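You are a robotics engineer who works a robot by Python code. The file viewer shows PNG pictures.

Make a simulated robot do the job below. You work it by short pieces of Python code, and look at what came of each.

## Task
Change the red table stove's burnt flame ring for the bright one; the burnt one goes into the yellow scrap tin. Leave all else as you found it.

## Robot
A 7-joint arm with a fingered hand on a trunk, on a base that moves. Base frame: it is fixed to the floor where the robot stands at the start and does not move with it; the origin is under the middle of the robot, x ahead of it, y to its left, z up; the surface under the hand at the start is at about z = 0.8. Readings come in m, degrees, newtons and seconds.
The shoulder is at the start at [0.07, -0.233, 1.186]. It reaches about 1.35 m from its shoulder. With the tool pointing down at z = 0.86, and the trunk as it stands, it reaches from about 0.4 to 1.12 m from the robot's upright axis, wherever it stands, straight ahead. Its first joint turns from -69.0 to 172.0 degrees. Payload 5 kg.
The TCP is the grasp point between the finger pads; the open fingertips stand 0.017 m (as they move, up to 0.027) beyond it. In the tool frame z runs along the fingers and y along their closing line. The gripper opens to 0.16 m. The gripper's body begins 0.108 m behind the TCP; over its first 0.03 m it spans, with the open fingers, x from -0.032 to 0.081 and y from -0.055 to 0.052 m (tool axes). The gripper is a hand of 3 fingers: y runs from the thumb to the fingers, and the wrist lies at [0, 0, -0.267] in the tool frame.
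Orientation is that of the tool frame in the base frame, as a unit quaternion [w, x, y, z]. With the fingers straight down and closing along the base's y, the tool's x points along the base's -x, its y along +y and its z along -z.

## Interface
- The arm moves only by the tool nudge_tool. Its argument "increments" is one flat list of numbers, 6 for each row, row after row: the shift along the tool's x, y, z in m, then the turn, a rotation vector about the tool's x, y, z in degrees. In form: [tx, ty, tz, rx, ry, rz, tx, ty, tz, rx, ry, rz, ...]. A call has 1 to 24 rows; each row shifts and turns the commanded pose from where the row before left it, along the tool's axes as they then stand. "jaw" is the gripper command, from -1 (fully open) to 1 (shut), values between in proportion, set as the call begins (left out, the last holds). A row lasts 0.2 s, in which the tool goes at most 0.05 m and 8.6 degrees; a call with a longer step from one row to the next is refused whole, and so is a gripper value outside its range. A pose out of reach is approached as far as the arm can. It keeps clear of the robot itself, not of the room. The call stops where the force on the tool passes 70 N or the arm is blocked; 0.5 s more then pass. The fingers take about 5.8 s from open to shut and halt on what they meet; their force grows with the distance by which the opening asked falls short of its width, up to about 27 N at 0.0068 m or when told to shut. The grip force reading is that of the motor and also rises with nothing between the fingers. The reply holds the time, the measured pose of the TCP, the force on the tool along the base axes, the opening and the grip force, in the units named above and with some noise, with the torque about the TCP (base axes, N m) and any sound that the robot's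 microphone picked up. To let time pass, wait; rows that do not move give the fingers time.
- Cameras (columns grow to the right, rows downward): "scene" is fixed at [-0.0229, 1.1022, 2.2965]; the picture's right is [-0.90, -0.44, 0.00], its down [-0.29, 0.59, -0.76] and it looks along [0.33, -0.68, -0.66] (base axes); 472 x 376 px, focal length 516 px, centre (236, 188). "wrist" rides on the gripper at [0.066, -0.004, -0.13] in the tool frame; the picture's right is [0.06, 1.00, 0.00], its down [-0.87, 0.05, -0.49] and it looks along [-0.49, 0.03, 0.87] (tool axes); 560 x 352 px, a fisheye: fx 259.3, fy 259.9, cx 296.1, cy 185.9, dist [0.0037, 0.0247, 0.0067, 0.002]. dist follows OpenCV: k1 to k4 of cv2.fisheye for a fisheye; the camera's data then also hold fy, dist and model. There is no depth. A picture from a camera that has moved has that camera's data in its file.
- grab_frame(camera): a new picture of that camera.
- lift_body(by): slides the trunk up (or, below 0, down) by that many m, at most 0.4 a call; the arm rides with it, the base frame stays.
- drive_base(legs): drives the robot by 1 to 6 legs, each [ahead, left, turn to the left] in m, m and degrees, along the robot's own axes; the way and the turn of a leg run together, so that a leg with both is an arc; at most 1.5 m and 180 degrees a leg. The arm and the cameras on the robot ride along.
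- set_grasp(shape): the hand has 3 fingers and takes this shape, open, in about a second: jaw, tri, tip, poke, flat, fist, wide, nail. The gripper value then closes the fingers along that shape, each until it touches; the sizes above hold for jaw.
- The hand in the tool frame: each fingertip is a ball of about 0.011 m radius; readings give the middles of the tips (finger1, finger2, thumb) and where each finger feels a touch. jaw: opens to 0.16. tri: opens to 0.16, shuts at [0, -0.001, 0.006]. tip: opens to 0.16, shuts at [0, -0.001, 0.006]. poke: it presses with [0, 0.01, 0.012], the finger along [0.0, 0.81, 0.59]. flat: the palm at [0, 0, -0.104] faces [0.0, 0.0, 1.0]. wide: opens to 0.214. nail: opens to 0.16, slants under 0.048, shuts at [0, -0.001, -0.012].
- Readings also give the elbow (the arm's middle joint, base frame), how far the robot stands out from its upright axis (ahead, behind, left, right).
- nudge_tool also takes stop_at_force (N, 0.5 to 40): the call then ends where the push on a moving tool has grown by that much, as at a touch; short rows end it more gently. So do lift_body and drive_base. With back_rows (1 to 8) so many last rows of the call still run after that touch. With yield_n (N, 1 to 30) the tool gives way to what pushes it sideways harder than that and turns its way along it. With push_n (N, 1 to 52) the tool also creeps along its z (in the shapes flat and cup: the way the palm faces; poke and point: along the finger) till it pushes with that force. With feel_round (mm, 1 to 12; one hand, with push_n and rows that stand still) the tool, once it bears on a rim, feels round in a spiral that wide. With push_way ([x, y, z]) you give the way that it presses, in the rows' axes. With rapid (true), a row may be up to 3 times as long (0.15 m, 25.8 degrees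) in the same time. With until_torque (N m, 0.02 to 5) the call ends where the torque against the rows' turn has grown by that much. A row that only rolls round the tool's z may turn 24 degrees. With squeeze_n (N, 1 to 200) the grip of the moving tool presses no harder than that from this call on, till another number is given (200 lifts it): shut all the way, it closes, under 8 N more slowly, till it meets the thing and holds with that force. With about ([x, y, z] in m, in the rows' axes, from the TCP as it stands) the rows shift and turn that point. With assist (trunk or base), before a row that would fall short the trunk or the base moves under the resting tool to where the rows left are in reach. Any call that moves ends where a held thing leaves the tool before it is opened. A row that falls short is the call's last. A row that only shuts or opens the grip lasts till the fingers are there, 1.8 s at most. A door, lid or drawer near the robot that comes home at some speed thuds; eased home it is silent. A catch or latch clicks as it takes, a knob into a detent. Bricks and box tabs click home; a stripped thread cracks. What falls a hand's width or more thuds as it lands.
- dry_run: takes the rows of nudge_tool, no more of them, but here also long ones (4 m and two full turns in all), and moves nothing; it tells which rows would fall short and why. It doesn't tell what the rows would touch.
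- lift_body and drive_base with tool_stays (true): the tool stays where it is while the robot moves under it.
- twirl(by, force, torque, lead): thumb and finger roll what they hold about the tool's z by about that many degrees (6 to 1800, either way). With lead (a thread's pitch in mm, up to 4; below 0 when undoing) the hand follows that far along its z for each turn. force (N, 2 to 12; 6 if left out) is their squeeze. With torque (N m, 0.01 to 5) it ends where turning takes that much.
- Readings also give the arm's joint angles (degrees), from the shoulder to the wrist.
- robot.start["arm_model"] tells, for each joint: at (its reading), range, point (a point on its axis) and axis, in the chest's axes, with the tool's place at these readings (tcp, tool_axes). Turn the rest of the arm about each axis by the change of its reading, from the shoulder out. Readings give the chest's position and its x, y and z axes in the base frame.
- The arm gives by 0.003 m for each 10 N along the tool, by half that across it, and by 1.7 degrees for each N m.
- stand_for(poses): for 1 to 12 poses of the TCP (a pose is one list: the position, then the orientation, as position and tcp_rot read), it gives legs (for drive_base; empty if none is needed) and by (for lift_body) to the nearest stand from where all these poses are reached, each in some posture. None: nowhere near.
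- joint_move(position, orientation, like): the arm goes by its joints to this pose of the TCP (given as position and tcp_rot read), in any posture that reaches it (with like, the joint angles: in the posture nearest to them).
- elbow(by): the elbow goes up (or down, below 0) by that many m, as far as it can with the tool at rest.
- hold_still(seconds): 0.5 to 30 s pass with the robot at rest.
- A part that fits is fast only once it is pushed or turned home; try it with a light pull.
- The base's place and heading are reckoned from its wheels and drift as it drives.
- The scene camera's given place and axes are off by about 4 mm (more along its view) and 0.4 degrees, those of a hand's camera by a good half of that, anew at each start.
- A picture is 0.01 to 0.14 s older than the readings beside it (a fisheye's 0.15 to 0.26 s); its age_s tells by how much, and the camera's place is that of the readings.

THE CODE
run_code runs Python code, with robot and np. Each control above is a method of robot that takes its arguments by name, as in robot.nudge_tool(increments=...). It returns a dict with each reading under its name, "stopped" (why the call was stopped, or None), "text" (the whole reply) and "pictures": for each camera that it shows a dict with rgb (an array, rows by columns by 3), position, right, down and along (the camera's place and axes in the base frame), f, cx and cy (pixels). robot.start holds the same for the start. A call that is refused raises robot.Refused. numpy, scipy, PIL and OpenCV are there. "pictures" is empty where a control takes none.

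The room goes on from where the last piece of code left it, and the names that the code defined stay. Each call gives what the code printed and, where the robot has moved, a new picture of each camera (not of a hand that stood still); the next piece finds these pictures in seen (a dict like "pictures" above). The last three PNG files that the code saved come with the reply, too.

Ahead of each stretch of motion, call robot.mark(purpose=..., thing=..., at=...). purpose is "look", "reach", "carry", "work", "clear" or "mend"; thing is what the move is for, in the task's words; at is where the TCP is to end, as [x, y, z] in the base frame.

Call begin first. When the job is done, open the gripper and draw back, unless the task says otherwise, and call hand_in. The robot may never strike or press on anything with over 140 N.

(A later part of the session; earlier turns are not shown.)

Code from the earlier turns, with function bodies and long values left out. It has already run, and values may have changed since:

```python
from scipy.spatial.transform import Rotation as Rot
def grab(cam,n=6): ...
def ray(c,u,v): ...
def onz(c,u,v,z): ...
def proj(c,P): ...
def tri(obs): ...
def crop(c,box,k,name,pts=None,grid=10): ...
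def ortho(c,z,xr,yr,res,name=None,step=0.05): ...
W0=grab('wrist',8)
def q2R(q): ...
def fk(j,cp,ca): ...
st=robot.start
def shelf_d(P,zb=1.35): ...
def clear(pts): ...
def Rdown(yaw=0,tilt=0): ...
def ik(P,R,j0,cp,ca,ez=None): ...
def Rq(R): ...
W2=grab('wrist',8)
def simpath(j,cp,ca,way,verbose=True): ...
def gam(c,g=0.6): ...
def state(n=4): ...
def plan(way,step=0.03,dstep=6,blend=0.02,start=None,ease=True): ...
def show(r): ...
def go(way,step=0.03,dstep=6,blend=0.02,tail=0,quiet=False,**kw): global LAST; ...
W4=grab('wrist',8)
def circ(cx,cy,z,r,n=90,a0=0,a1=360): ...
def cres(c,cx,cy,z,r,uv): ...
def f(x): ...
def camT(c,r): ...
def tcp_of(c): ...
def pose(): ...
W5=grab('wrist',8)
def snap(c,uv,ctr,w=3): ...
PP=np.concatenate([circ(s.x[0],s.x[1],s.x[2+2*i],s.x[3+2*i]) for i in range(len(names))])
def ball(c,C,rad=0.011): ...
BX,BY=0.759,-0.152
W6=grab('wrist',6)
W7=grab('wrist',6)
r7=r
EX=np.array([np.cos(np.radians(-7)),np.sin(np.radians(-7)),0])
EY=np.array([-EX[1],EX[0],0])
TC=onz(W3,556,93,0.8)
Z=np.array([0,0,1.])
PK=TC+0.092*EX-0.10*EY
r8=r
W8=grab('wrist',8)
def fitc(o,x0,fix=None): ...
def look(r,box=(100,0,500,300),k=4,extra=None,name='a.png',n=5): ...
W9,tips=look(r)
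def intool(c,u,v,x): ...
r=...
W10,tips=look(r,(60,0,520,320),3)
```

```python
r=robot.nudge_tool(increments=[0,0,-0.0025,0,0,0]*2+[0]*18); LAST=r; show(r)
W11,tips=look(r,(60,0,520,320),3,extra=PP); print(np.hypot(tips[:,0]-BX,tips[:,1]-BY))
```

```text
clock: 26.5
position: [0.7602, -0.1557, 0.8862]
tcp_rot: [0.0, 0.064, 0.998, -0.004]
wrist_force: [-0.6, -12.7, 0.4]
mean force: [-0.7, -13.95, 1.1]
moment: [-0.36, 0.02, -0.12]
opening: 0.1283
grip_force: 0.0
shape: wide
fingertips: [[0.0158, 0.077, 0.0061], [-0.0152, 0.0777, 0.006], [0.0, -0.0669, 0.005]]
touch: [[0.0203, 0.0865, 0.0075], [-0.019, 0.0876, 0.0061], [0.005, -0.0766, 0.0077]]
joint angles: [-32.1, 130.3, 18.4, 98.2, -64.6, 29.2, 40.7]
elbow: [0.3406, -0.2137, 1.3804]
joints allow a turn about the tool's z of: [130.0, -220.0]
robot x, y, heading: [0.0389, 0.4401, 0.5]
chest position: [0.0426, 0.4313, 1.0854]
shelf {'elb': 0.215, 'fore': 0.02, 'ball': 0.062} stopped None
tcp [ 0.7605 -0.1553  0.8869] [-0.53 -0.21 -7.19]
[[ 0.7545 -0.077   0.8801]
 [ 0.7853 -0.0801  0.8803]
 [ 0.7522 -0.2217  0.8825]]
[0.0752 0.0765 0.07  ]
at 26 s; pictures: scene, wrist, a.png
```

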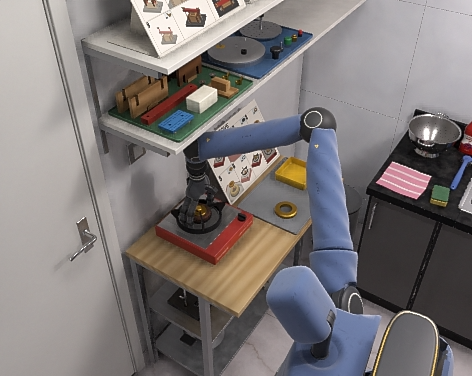

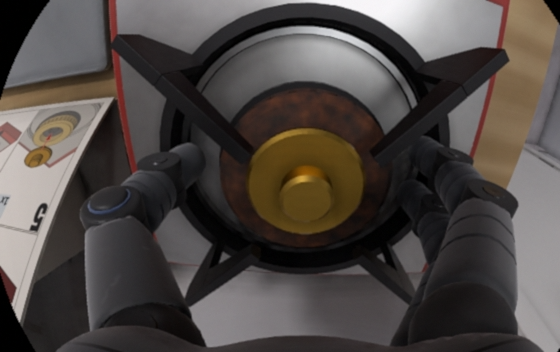

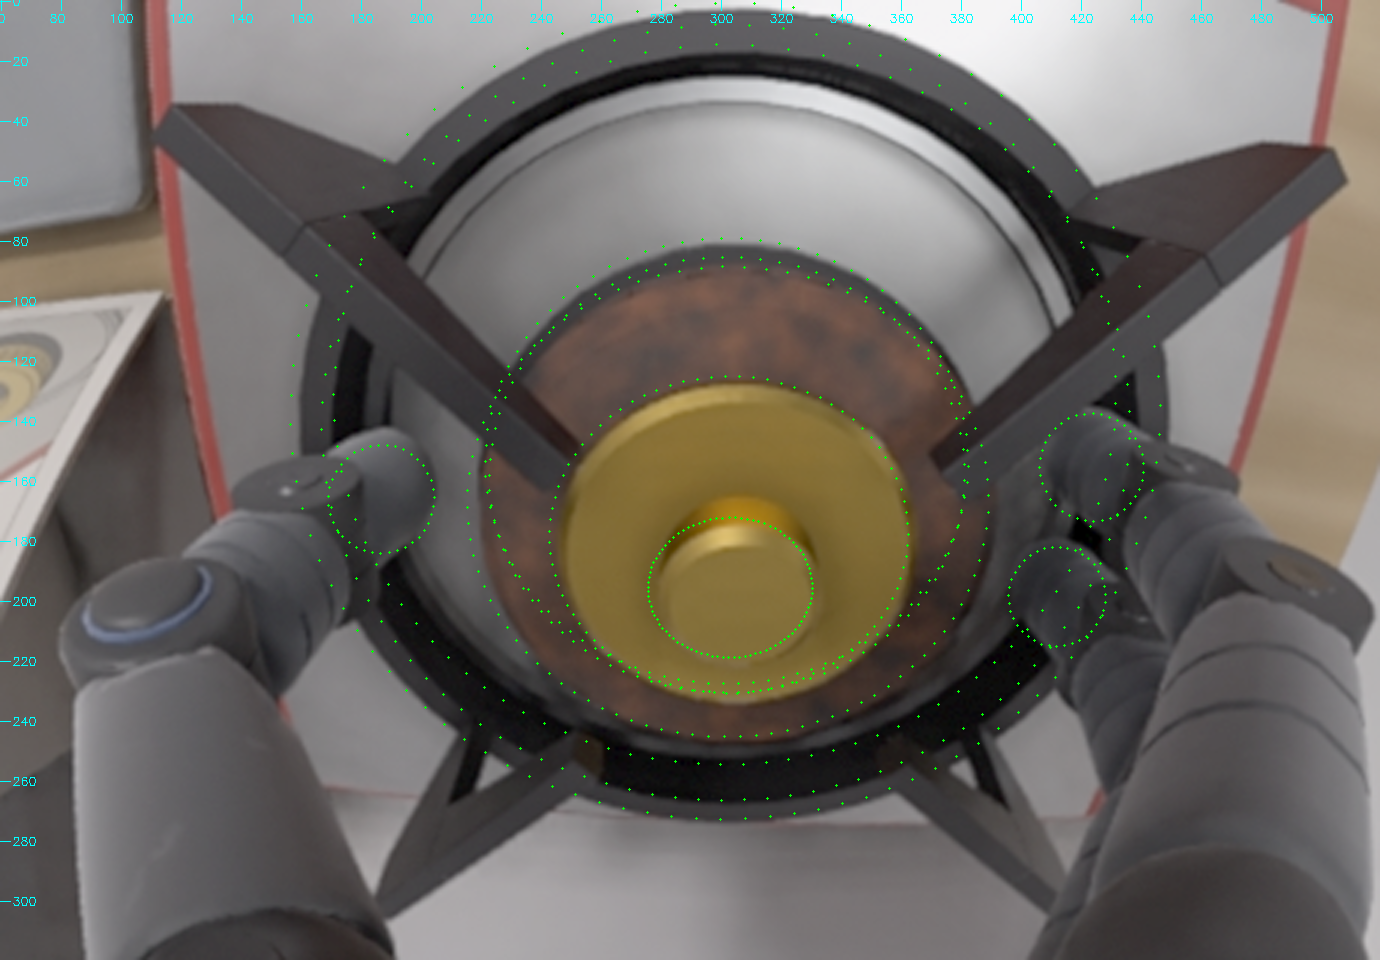

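```python
r=robot.nudge_tool(increments=[0,-0.0028,0.002,0,0,0]*2+[0]*18); LAST=r; show(r)
W12,tips=look(r,(60,0,520,320),3,extra=PP); print(np.hypot(tips[:,0]-BX,tips[:,1]-BY))
```

```text
clock: 28.0
position: [0.7599, -0.1562, 0.8867]
tcp_rot: [0.0, 0.061, 0.998, -0.004]
wrist_force: [-0.4, 4.4, 10.3]
mean force: [1.07, 3.84, 7.77]
moment: [-0.34, 0.06, -0.03]
opening: 0.1332
grip_force: 12.7
shape: wide
fingertips: [[0.0154, 0.0759, 0.0061], [-0.0141, 0.0759, 0.0061], [0.0001, -0.0683, 0.0044]]
touch: [[0.0211, 0.0846, 0.0082], [-0.0183, 0.087, 0.0055], [0.0009, -0.0789, 0.0059]]
joint angles: [-32.1, 130.3, 18.2, 97.9, -64.5, 29.4, 40.2]
elbow: [0.3406, -0.2137, 1.3804]
joints allow a turn about the tool's z of: [130.0, -220.0]
robot x, y, heading: [0.0389, 0.4402, 0.5]
chest position: [0.0423, 0.4336, 1.0848]
shelf {'elb': 0.216, 'fore': 0.02, 'ball': 0.061} stopped None
tcp [ 0.7605 -0.1553  0.8871] [-0.49 -0.01 -6.98]
[[ 0.7544 -0.0782  0.8803]
 [ 0.7837 -0.0817  0.8804]
 [ 0.7521 -0.2231  0.8833]]
[0.074  0.0745 0.0715]
at 28 s; pictures: scene, wrist, a.png
```

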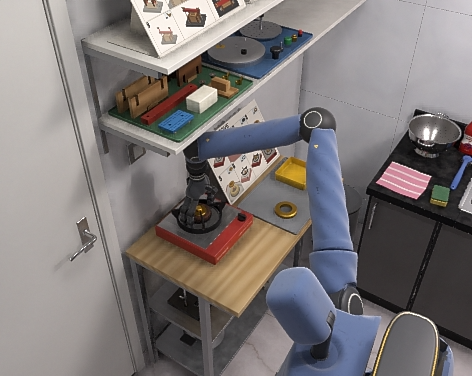

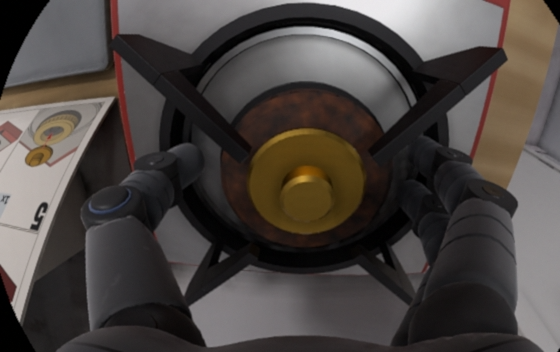

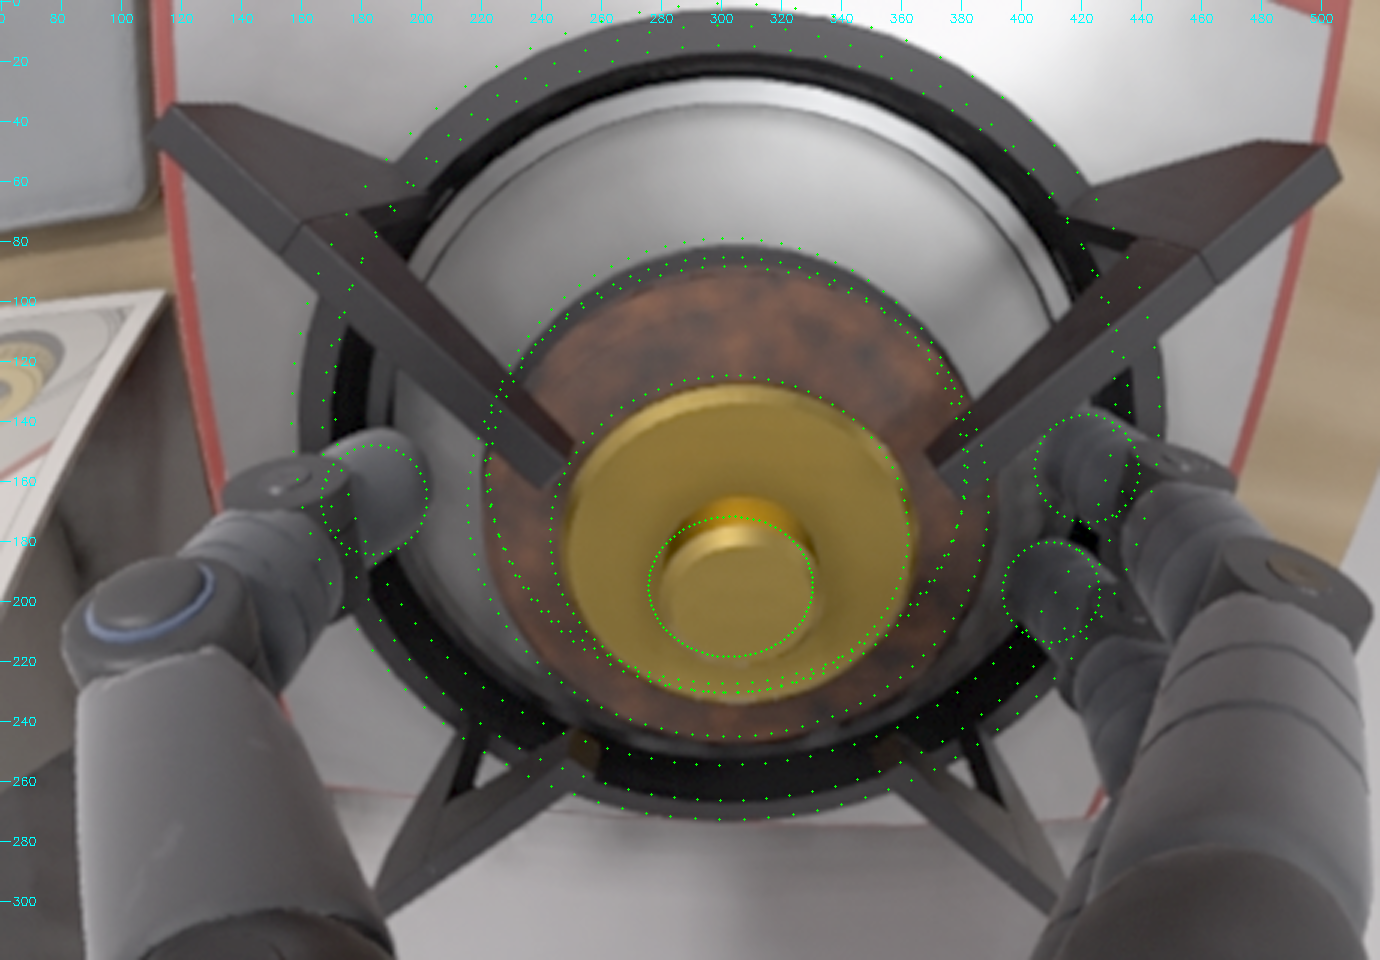

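```python
robot.mark(purpose="carry",thing="pan support",at=[float(PK[0]),float(PK[1]),0.827])
r=robot.nudge_tool(increments=[0,0.0002,-0.003,0,0,0]*5+[0]*18); LAST=r; show(r)
W13,tips=look(r,(60,0,520,320),3,extra=PP)
```

```text
clock: 29.2
position: [0.7598, -0.1532, 0.8874]
tcp_rot: [0.002, 0.06, 0.998, 0.003]
wrist_force: [1.2, 9.0, -0.1]
moment: [0.08, -0.03, -0.06]
opening: 0.1256
grip_force: 0.2
shape: wide
fingertips: [[0.0149, 0.072, 0.0074], [-0.0145, 0.0713, 0.0075], [-0.0006, -0.0711, 0.0061]]
touch: [[0.0204, 0.0821, 0.0088], [-0.0173, 0.0831, 0.0069], [0.0034, -0.0839, 0.005]]
joint angles: [-31.8, 130.0, 18.3, 98.0, -64.3, 29.8, 40.1]
elbow: [0.3392, -0.2151, 1.3817]
joints allow a turn about the tool's z of: [130.0, -220.0]
robot x, y, heading: [0.0389, 0.4402, 0.5]
chest position: [0.0425, 0.4314, 1.0852]
stopped in row 2: the held thing left the tool; the commanded pose is now the measured one
shelf {'elb': 0.218, 'fore': 0.019, 'ball': 0.059} stopped stopped in row 2: the held thing left the tool; the commanded pose is now the measured one
tcp [ 0.7598 -0.153   0.8887] [ 0.33 -0.13 -6.81]
[[ 0.7536 -0.0797  0.8817]
 [ 0.7827 -0.0839  0.8817]
 [ 0.752  -0.2236  0.8822]]
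at 29 s; pictures: scene, wrist, a.png
```

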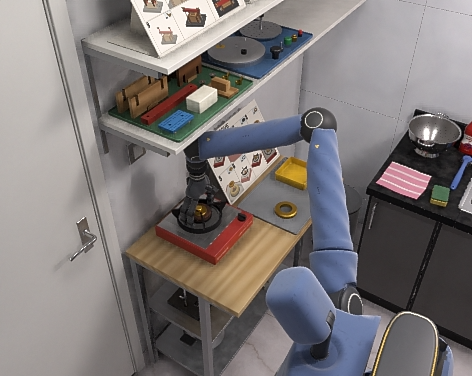

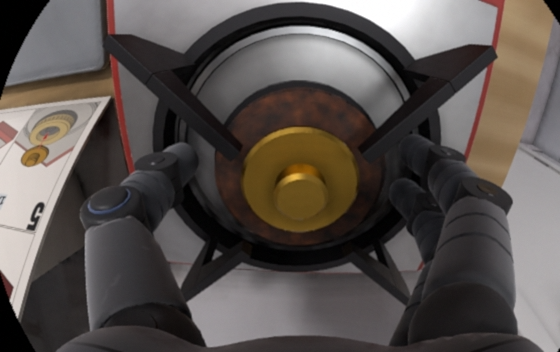

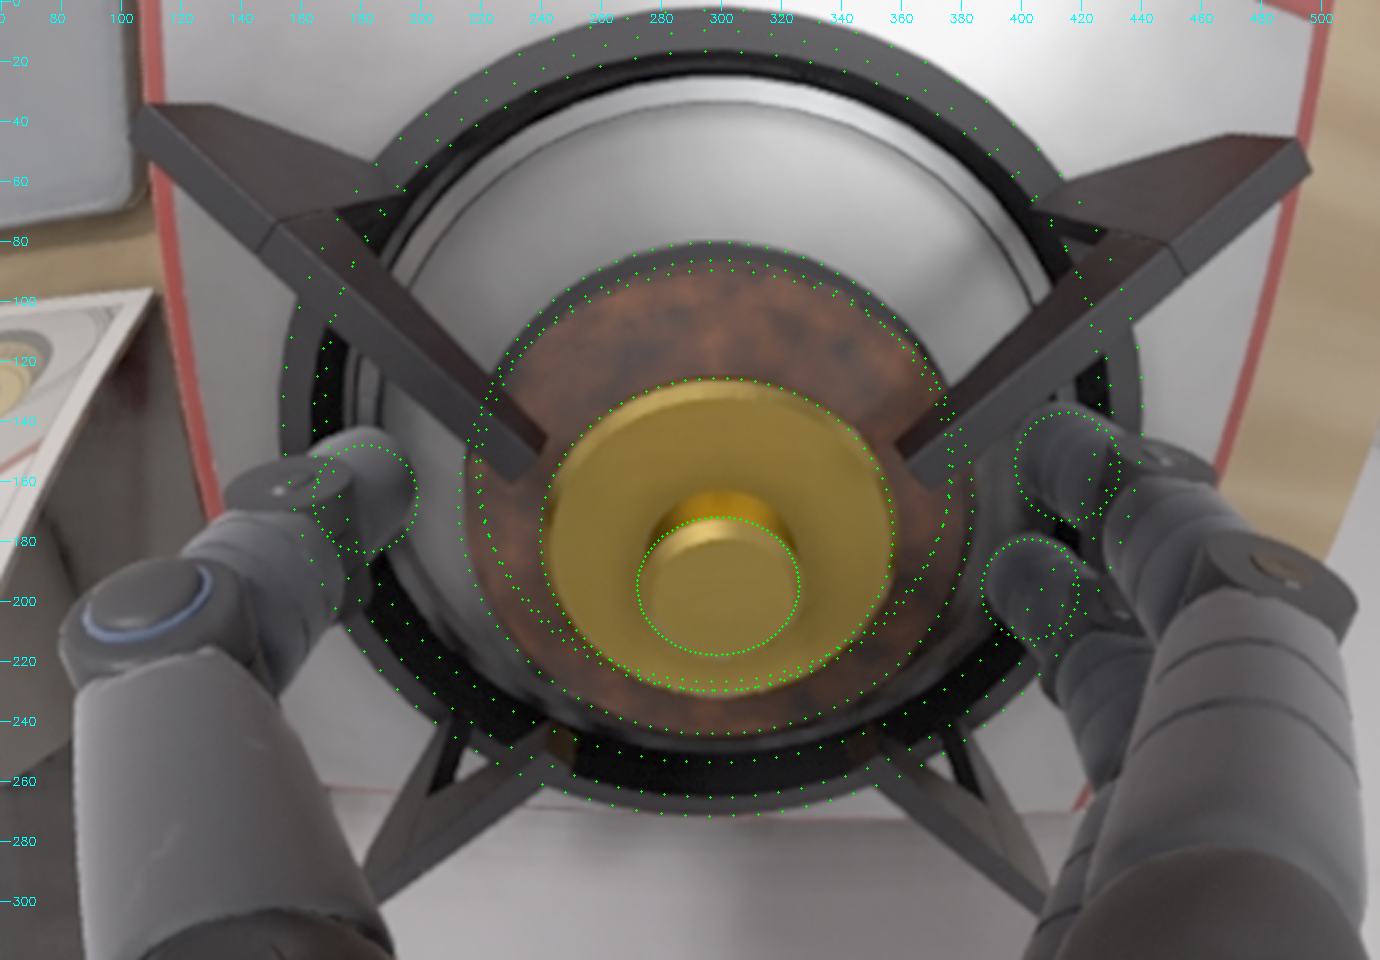

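```python
B0=np.array([0.7588,-0.1517,0])
def onplane(c,u,v,p0,n):
    d=ray(c,u,v); o=c['position']; return o+d*((p0-o)@n)/(d@n)
a=np.radians(128); U=np.array([np.cos(a),np.sin(a),0]); N=np.array([-U[1],U[0],0])
for c,pts_ in [(W4,[(322,288),(322,295),(367.5,255),(360,229),(395.3,237),(400.5,251)]),(W2,[(339.5,277),(339,280),(365.5,262),(364,244),(383.5,251.3),(386,259)]),(W5,[(349.5,153),(352,158),(410,98),(429,97),(468,67),(452,64)])]:
    for u,v in pts_:
        Q=onplane(c,u,v,B0+0.003*N,N); print((u,v),'r %.4f z %.4f'%((Q-B0)@U,Q[2]))
    print()
for c,o,i in [(W5,(471,71.5),(354.7,162.5)),(W6,(528,64),(377,182.5)),(W9,(472.5,52),(354.5,151.5)),(W13,(494,51.5),(365.5,158))]:
    A_=onz(c,*o,0.925); B_=onz(c,*i,0.925); d=A_-B_; print(A_,B_,np.degrees(np.arctan2(d[1],d[0])))
crop(gam(W13,0.5),(340,30,520,190),7,'a.png')
```

```text
(322, 288) r 0.0378 z 0.9183
(322, 295) r 0.0372 z 0.9252
(367.5, 255) r 0.0831 z 0.9115
(360, 229) r 0.0835 z 0.8796
(395.3, 237) r 0.1087 z 0.9110
(400.5, 251) r 0.1079 z 0.9259

(339.5, 277) r 0.0386 z 0.9176
(339, 280) r 0.0371 z 0.9224
(365.5, 262) r 0.0801 z 0.9126
(364, 244) r 0.0853 z 0.8789
(383.5, 251.3) r 0.1085 z 0.9095
(386, 259) r 0.1081 z 0.9242

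(349.5, 153) r 0.0366 z 0.9191
(352, 158) r 0.0367 z 0.9253
(410, 98) r 0.0779 z 0.9112
(429, 97) r 0.0830 z 0.9239
(468, 67) r 0.1082 z 0.9243
(452, 64) r 0.1083 z 0.9098

[ 0.6917 -0.0668  0.925 ] [ 0.7363 -0.1232  0.925 ] 128.32298401311925
[ 0.6915 -0.0639  0.925 ] [ 0.7364 -0.1218  0.925 ] 127.79003687776233
[ 0.6897 -0.0709  0.925 ] [ 0.7364 -0.1253  0.925 ] 130.70147188642719
[ 0.6885 -0.0687  0.925 ] [ 0.7351 -0.1241  0.925 ] 130.04753520683366
at 29 s; pictures: a.png
```

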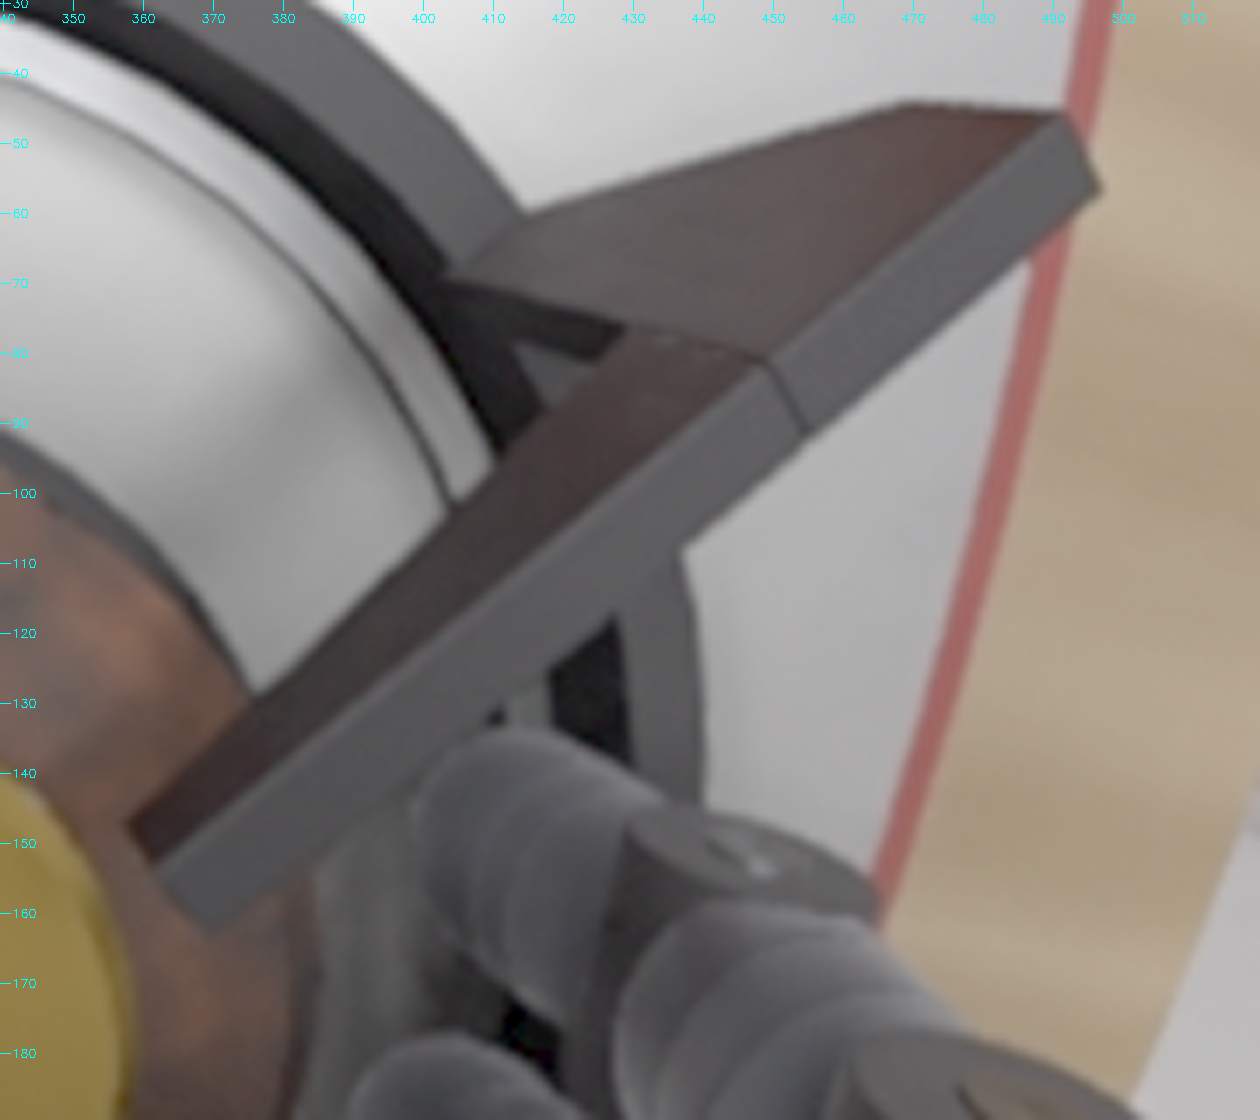

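```python
a=np.radians(130); U=np.array([np.cos(a),np.sin(a),0]); N=np.array([-U[1],U[0],0])
G=np.array([0.7351,-0.1241,0])+0.0205*U+Z*0.924
robot.mark(purpose="mend",thing="pan support",at=[float(v) for v in G])
JW=lambda o:1-2*o/0.214
r=robot.nudge_tool(increments=[0]*12+[0,0,-0.004,0,0,0,0,0,-0.008,0,0,0,0,0,-0.006,0,0,0],jaw=JW(0.104)); LAST=r; print(r['stopped'],r['position'],r['wrist_force'],r['opening'])
r=robot.elbow(by=-0.085); LAST=r; show(r)
simpath(r['joint angles'],r['chest position'],r['chest axes'],[('a',B0+Z*0.951,-7,5),('b',G+Z*0.027,-50,5),('c',G,-50,5),('d',G+Z*0.012,-50,5),('e',G+Z*0.036+0.02*U,-50,17),('f',PK+0.057*U+Z*0.94,-50,5),('g',PK+0.057*U+Z*0.865,-50,5)])
```

```text
stopped in row 5: the held thing left the tool; the commanded pose is now the measured one [0.7586, -0.1552, 0.9055] [-0.2, 0.0, 0.7] 0.1017
clock: 32.5
position: [0.7583, -0.1547, 0.9056]
tcp_rot: [0.002, 0.061, 0.998, 0.001]
wrist_force: [0.2, 0.7, 0.2]
moment: [-0.02, -0.03, 0.02]
opening: 0.1037
grip_force: 0.2
shape: wide
fingertips: [[0.0144, 0.0627, 0.0068], [-0.0155, 0.0626, 0.0067], [0.0005, -0.0636, 0.0047]]
joint angles: [-39.6, 121.6, 38.0, 95.5, -81.2, 22.8, 34.8]
elbow: [0.335, -0.2578, 1.3083]
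robot x, y, heading: [0.0389, 0.4402, 0.5]
chest position: [0.043, 0.4307, 1.0856]
shelf {'elb': 0.217, 'fore': 0.025, 'ball': 0.037} stopped None
   a [-35. 120.  39.  97. -82.  21.  36.] 0.0 [ 0.31 -0.27  1.31] [ 0.71 -0.12  1.3 ] -0.003
   b [-34. 121.  40. 106. -84.  19.  86.] 0.0 [ 0.31 -0.26  1.32] [ 0.68 -0.06  1.3 ] -0.003
   c [-36. 120.  39. 106. -82.  18.  87.] 0.0 [ 0.31 -0.27  1.31] [ 0.68 -0.06  1.28] 0.02
   d [-35. 120.  39. 106. -83.  19.  87.] 0.0 [ 0.31 -0.27  1.32] [ 0.68 -0.06  1.29] 0.01
   e [-31. 121.  40. 116. -84.   8.  95.] 0.0 [ 0.3  -0.26  1.34] [ 0.63 -0.    1.3 ] 0.004
   f [ -3. 147.   6. 144. -42.  28. 122.] 14.3 [ 0.18 -0.1   1.56] [0.44 0.11 1.29] 0.021
   g [-13. 147.   4. 144. -38.  18. 123.] 26.1 [ 0.26 -0.1   1.54] [0.47 0.1  1.22] 0.178
at 32 s; pictures: scene, wrist
```

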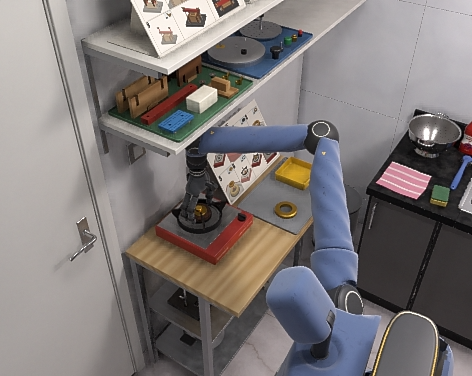

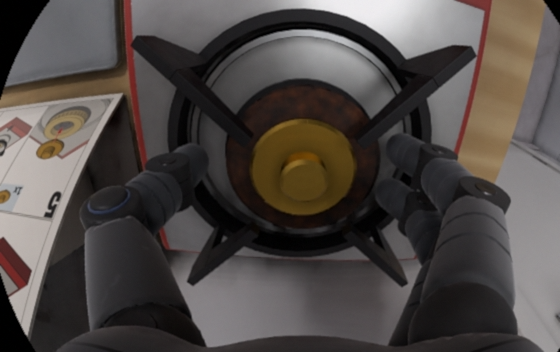

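```python
RG=Rdown(-50,5)
r=go([(B0+Z*0.936+0.005*U,Rdown(-12,4))],step=0.015,quiet=True)
r=go([(B0+Z*0.949+0.02*U,Rdown(-20,6)),(G+Z*0.025,RG)],step=0.025,dstep=6,blend=0.01,jaw=JW(0.036))
W14,tips=look(r,(100,0,500,320),4)
```

```text
clock: 35.6
position: [0.7218, -0.107, 0.9476]
tcp_rot: [0.039, 0.422, 0.906, -0.02]
wrist_force: [-0.4, 0.4, 0.7]
moment: [-0.02, 0.01, -0.01]
opening: 0.0357
grip_force: 0.0
shape: wide
fingertips: [[0.015, 0.0279, 0.0069], [-0.0148, 0.028, 0.0067], [0.0001, -0.0296, 0.0053]]
joint angles: [-24.4, 129.3, 21.8, 107.8, -70.1, 25.5, 89.7]
elbow: [0.2966, -0.2191, 1.405]
joints allow a turn about the tool's z of: [80.0, -270.0]
robot x, y, heading: [0.0389, 0.4402, 0.5]
chest position: [0.0426, 0.431, 1.0857]
shelf {'elb': 0.259, 'fore': -0.009, 'ball': 0.002} stopped None
tcp [ 0.7208 -0.107   0.9484] [ -2.22  -4.56 -49.86]
[[ 0.7329 -0.0781  0.9402]
 [ 0.7521 -0.1007  0.943 ]
 [ 0.6984 -0.1263  0.9432]]
at 36 s; pictures: scene, wrist, a.png
```

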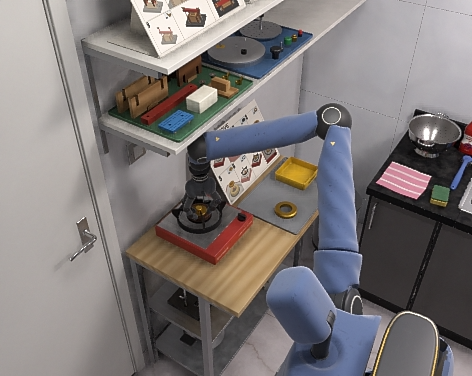

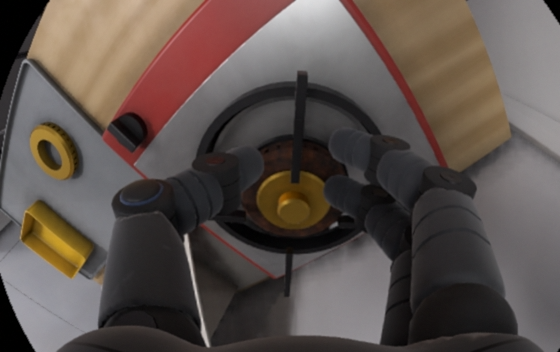

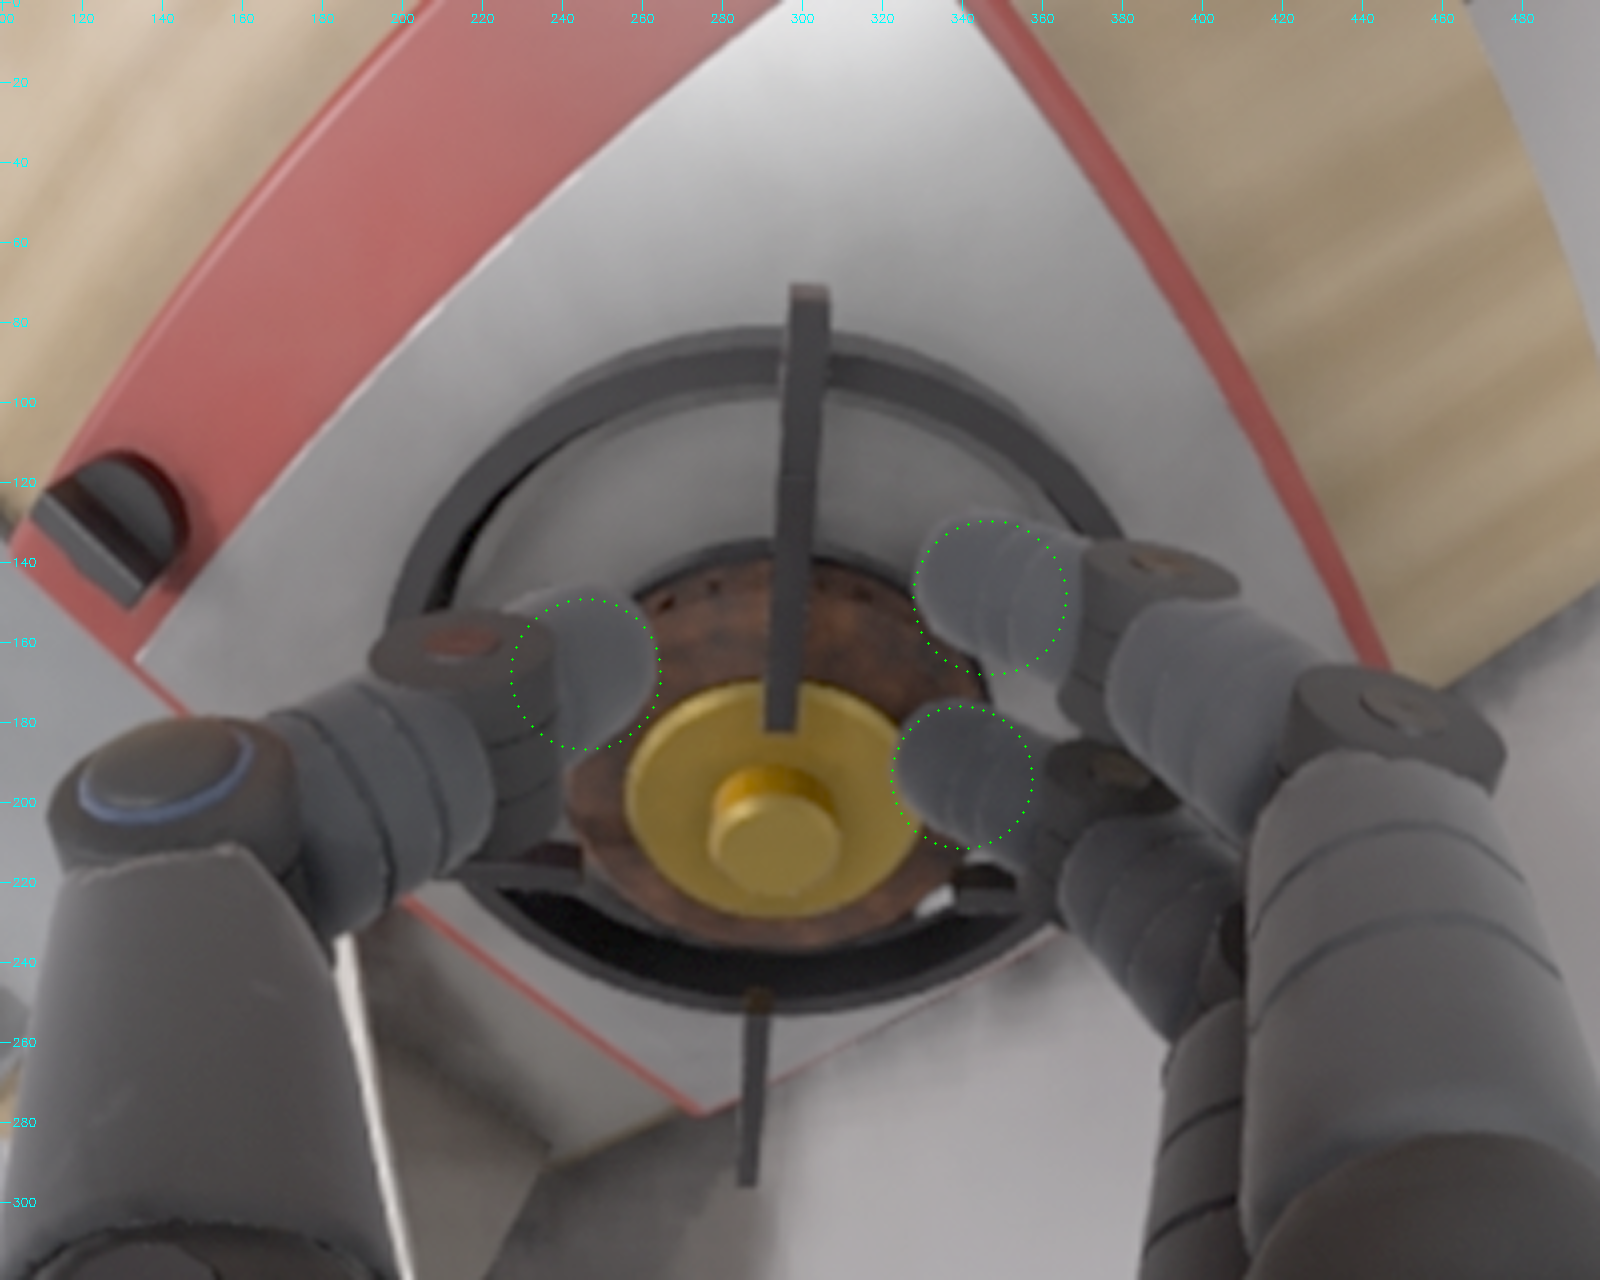

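```python
A_=onz(W14,301.8,74.5,0.925); B_=onz(W14,294.7,182.5,0.925); C_=onz(W14,286.3,296,0.925); d=A_-B_; print(A_,B_,C_,np.degrees(np.arctan2(d[1],d[0])))
print(tri([(W14,301.8,74.5),(W13,494,51.5)]),tri([(W14,294.7,182.5),(W13,365.5,158)]))
G=B_+0.0205*U; G[2]=0.9252; print(G)
r=go([(G,RG)],step=0.01,quiet=True,jaw=JW(0.022))
r=robot.nudge_tool(increments=[0]*18,jaw=1); LAST=r; show(r)
W15,tips=look(r,(100,0,500,320),4); GP,GR=tcp_of(W15)
```

```text
[ 0.6872 -0.0676  0.925 ] [ 0.734  -0.1228  0.925 ] [ 0.8261 -0.2331  0.925 ] 130.3472896849782
(array([ 0.6879, -0.0677,  0.9237]), [array([0.8, 0.5]), array([-0.1, -1.3])]) (array([ 0.7353, -0.1237,  0.9233]), [array([0.5, 0.5]), array([-0.1, -1.1])])
[ 0.7209 -0.1071  0.9252]
clock: 39.2
position: [0.7216, -0.1077, 0.9242]
tcp_rot: [0.038, 0.421, 0.906, -0.018]
wrist_force: [0.3, 2.1, 0.6]
mean force: [0.23, 0.43, 0.06]
moment: [0.05, -0.03, -0.02]
opening: 0.0021
grip_force: 27.0
shape: wide
fingertips: [[0.0145, 0.0108, 0.0057], [-0.0144, 0.0109, 0.0055], [-0.0006, -0.0111, 0.0043]]
touch: [[0.0156, 0.0034, 0.0052], [-0.0143, 0.0034, 0.0056], [0.0008, -0.0046, 0.0039]]
joint angles: [-25.9, 128.5, 21.5, 108.6, -68.7, 23.7, 90.3]
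elbow: [0.3067, -0.2273, 1.3961]
joints allow a turn about the tool's z of: [80.0, -270.0]
robot x, y, heading: [0.0389, 0.4402, 0.5]
chest position: [0.043, 0.4308, 1.0856]
shelf {'elb': 0.252, 'fore': 0.01, 'ball': 0.025} stopped None
tcp [ 0.7216 -0.1087  0.924 ] [ -2.12  -4.61 -49.73]
[[ 0.7209 -0.0911  0.9171]
 [ 0.7395 -0.113   0.9198]
 [ 0.7138 -0.1166  0.9198]]
at 39 s; pictures: scene, wrist, a.png
```

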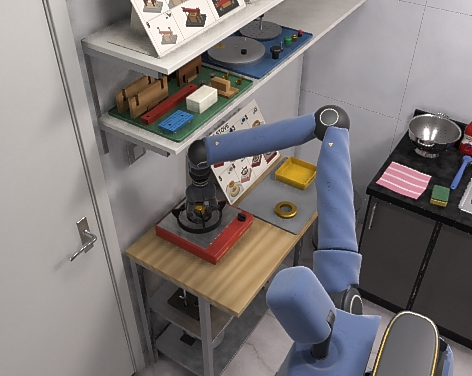

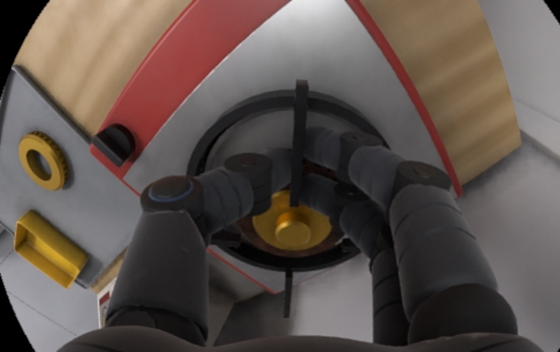

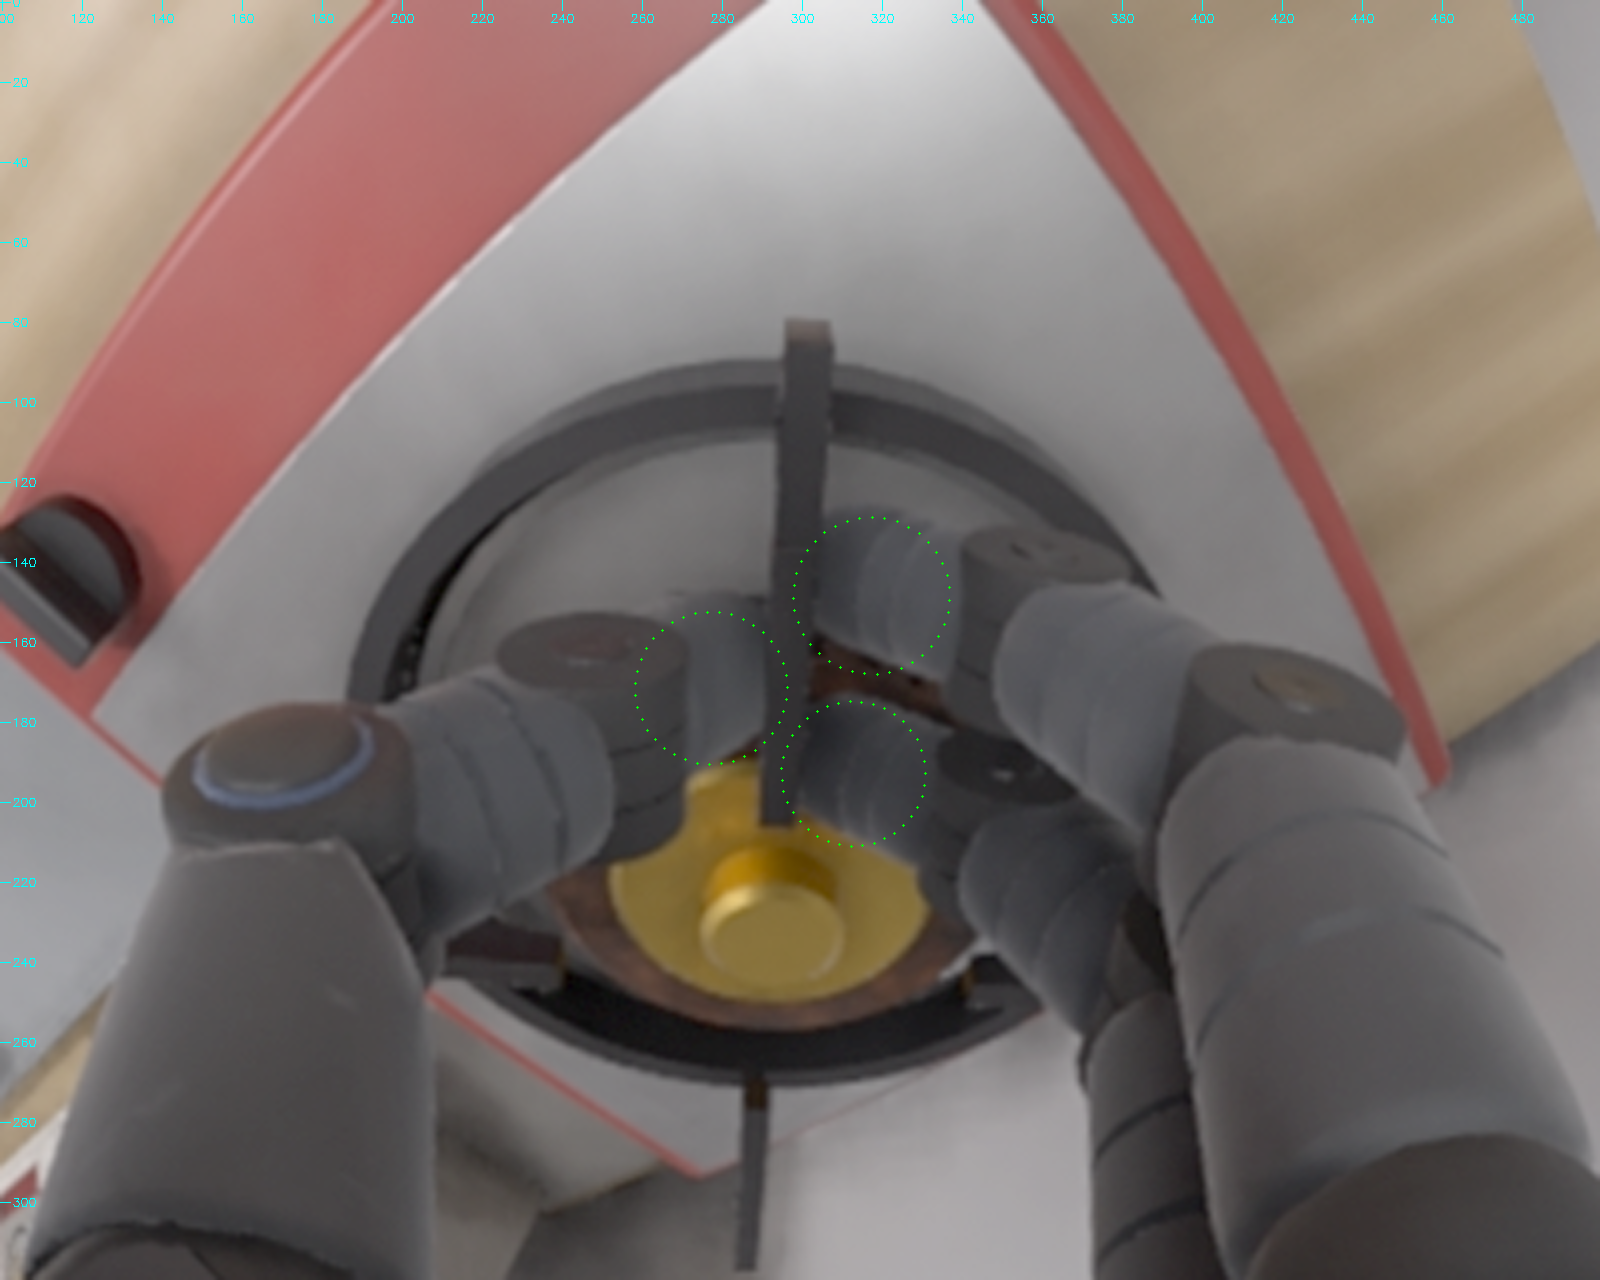

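```python
PK=TC+0.082*EX-0.25*EY; PK[2]=0
PKT=PK+0.057*U; print(PK,PKT)
robot.mark(purpose="carry",thing="pan support",at=[float(PKT[0]),float(PKT[1]),0.865])
r=go([(GP+Z*0.013,Rdown(-50,6))],step=0.005,tail=3)
W16,tips=look(r,(100,0,500,340),4)
```

```text
[ 0.4888 -0.1161  0.    ] [ 0.4522 -0.0724  0.    ]
clock: 40.7
position: [0.7236, -0.1094, 0.9372]
tcp_rot: [0.047, 0.424, 0.904, -0.021]
wrist_force: [5.7, -3.4, -7.7]
mean force: [6.08, -4.59, -7.98]
moment: [0.14, -0.01, 0.01]
opening: 0.0022
grip_force: 26.9
shape: wide
fingertips: [[0.0145, 0.0108, 0.0057], [-0.0144, 0.0109, 0.0055], [-0.0006, -0.0111, 0.0043]]
touch: [[0.0151, 0.0034, 0.006], [-0.0146, 0.0039, 0.0059], [-0.0005, -0.0031, 0.0036]]
joint angles: [-24.9, 129.0, 21.6, 108.7, -69.3, 23.6, 90.9]
elbow: [0.3, -0.2205, 1.3983]
joints allow a turn about the tool's z of: [80.0, -270.0]
robot x, y, heading: [0.0389, 0.4401, 0.5]
chest position: [0.0434, 0.4314, 1.085]
shelf {'elb': 0.256, 'fore': 0.003, 'ball': 0.014} stopped None
tcp [ 0.7228 -0.1095  0.936 ] [ -2.55  -5.45 -50.26]
[[ 0.7222 -0.092   0.9288]
 [ 0.7406 -0.114   0.932 ]
 [ 0.7149 -0.1174  0.9318]]
at 41 s; pictures: scene, wrist, a.png
```

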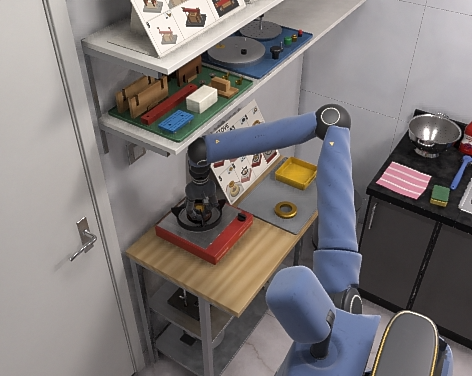

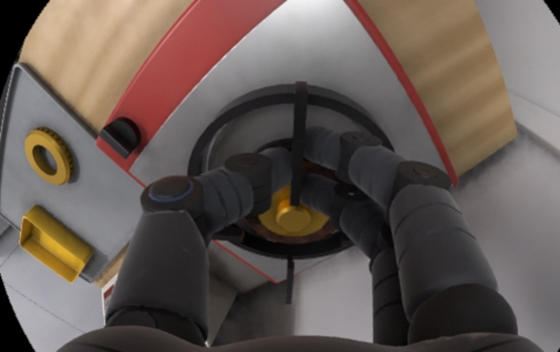

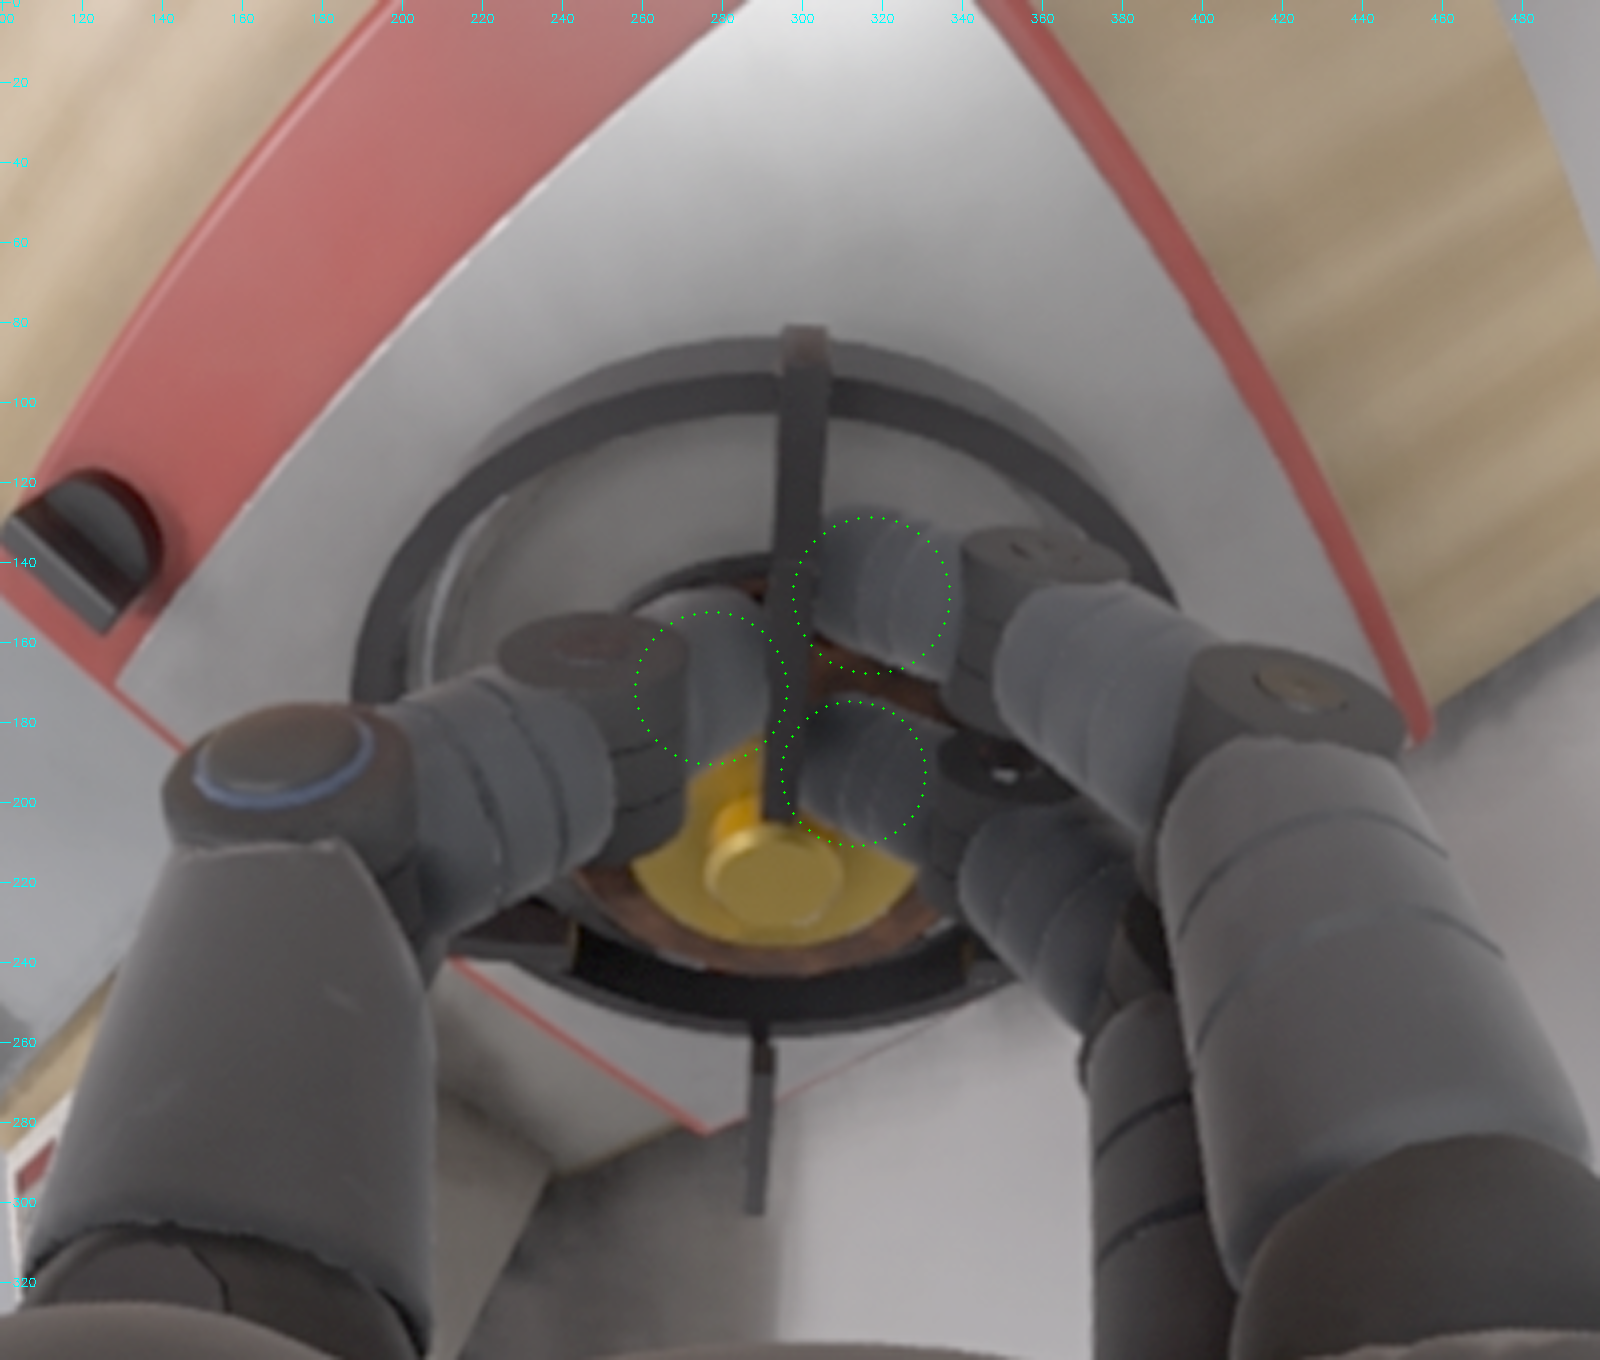

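```python
for i in range(3):
    r=robot.hold_still(seconds=0.5); print(r['clock'],r['mean force'],r['moment'],r['touch'],r['position'])
LAST=r
W17=grab('wrist',5); S17=grab('scene',6)
def supmodel(c0,ang):
    L=[circ(0,0,0.0,0.091,72),circ(0,0,0.020,0.091,72),circ(0,0,0.020,0.084,72)]
    pr=np.array([(0.037,0.058),(0.037,0.0645),(0.108,0.0645),(0.108,0.05),(0.091,0.02),(0.084,0.02),(0.083,0.051),(0.037,0.058)])
    pr=np.concatenate([np.linspace(a,b,6) for a,b in zip(pr[:-1],pr[1:])])
    for k in range(4):
        a=np.radians(ang+90*k); L.append(np.c_[pr[:,0]*np.cos(a),pr[:,0]*np.sin(a),pr[:,1]])
    return np.concatenate(L)+np.array(c0)
SC0=np.array([0.7575,-0.151,0.86]); M0=supmodel(SC0,130.3)
crop(gam(W15),(160,60,420,330),4,'a.png',pts=M0)
P,Rt=tcp_of(W17); piv=GP-Z*0.005
M1=Rot.from_rotvec(-N*np.radians(4.5)).apply(M0-piv)+piv+(P-GP)
crop(gam(W17),(160,60,420,330),4,'b.png',pts=M1)
crop(gam(S17),(150,160,260,250),10,'c.png')
```

```text
41.2 [6.17, -4.39, -7.92] [0.09, 0.04, 0.02] [[0.0147, 0.0023, 0.0054], [-0.0148, 0.0038, 0.006], [0.0002, -0.0032, 0.004]] [0.7236, -0.1094, 0.9372]
41.7 [6.32, -4.67, -7.76] [0.11, 0.03, 0.02] [[0.0151, 0.0032, 0.0061], [-0.0154, 0.0042, 0.006], [0.0001, -0.0035, 0.0037]] [0.7236, -0.1094, 0.9372]
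42.2 [6.6, -4.27, -8.08] [0.1, 0.04, -0.01] [[0.0156, 0.0037, 0.0061], [-0.0159, 0.0044, 0.0063], [-0.0002, -0.0028, 0.0036]] [0.7236, -0.1094, 0.9372]
at 42 s; pictures: scene, wrist, a.png, b.png, c.png
```

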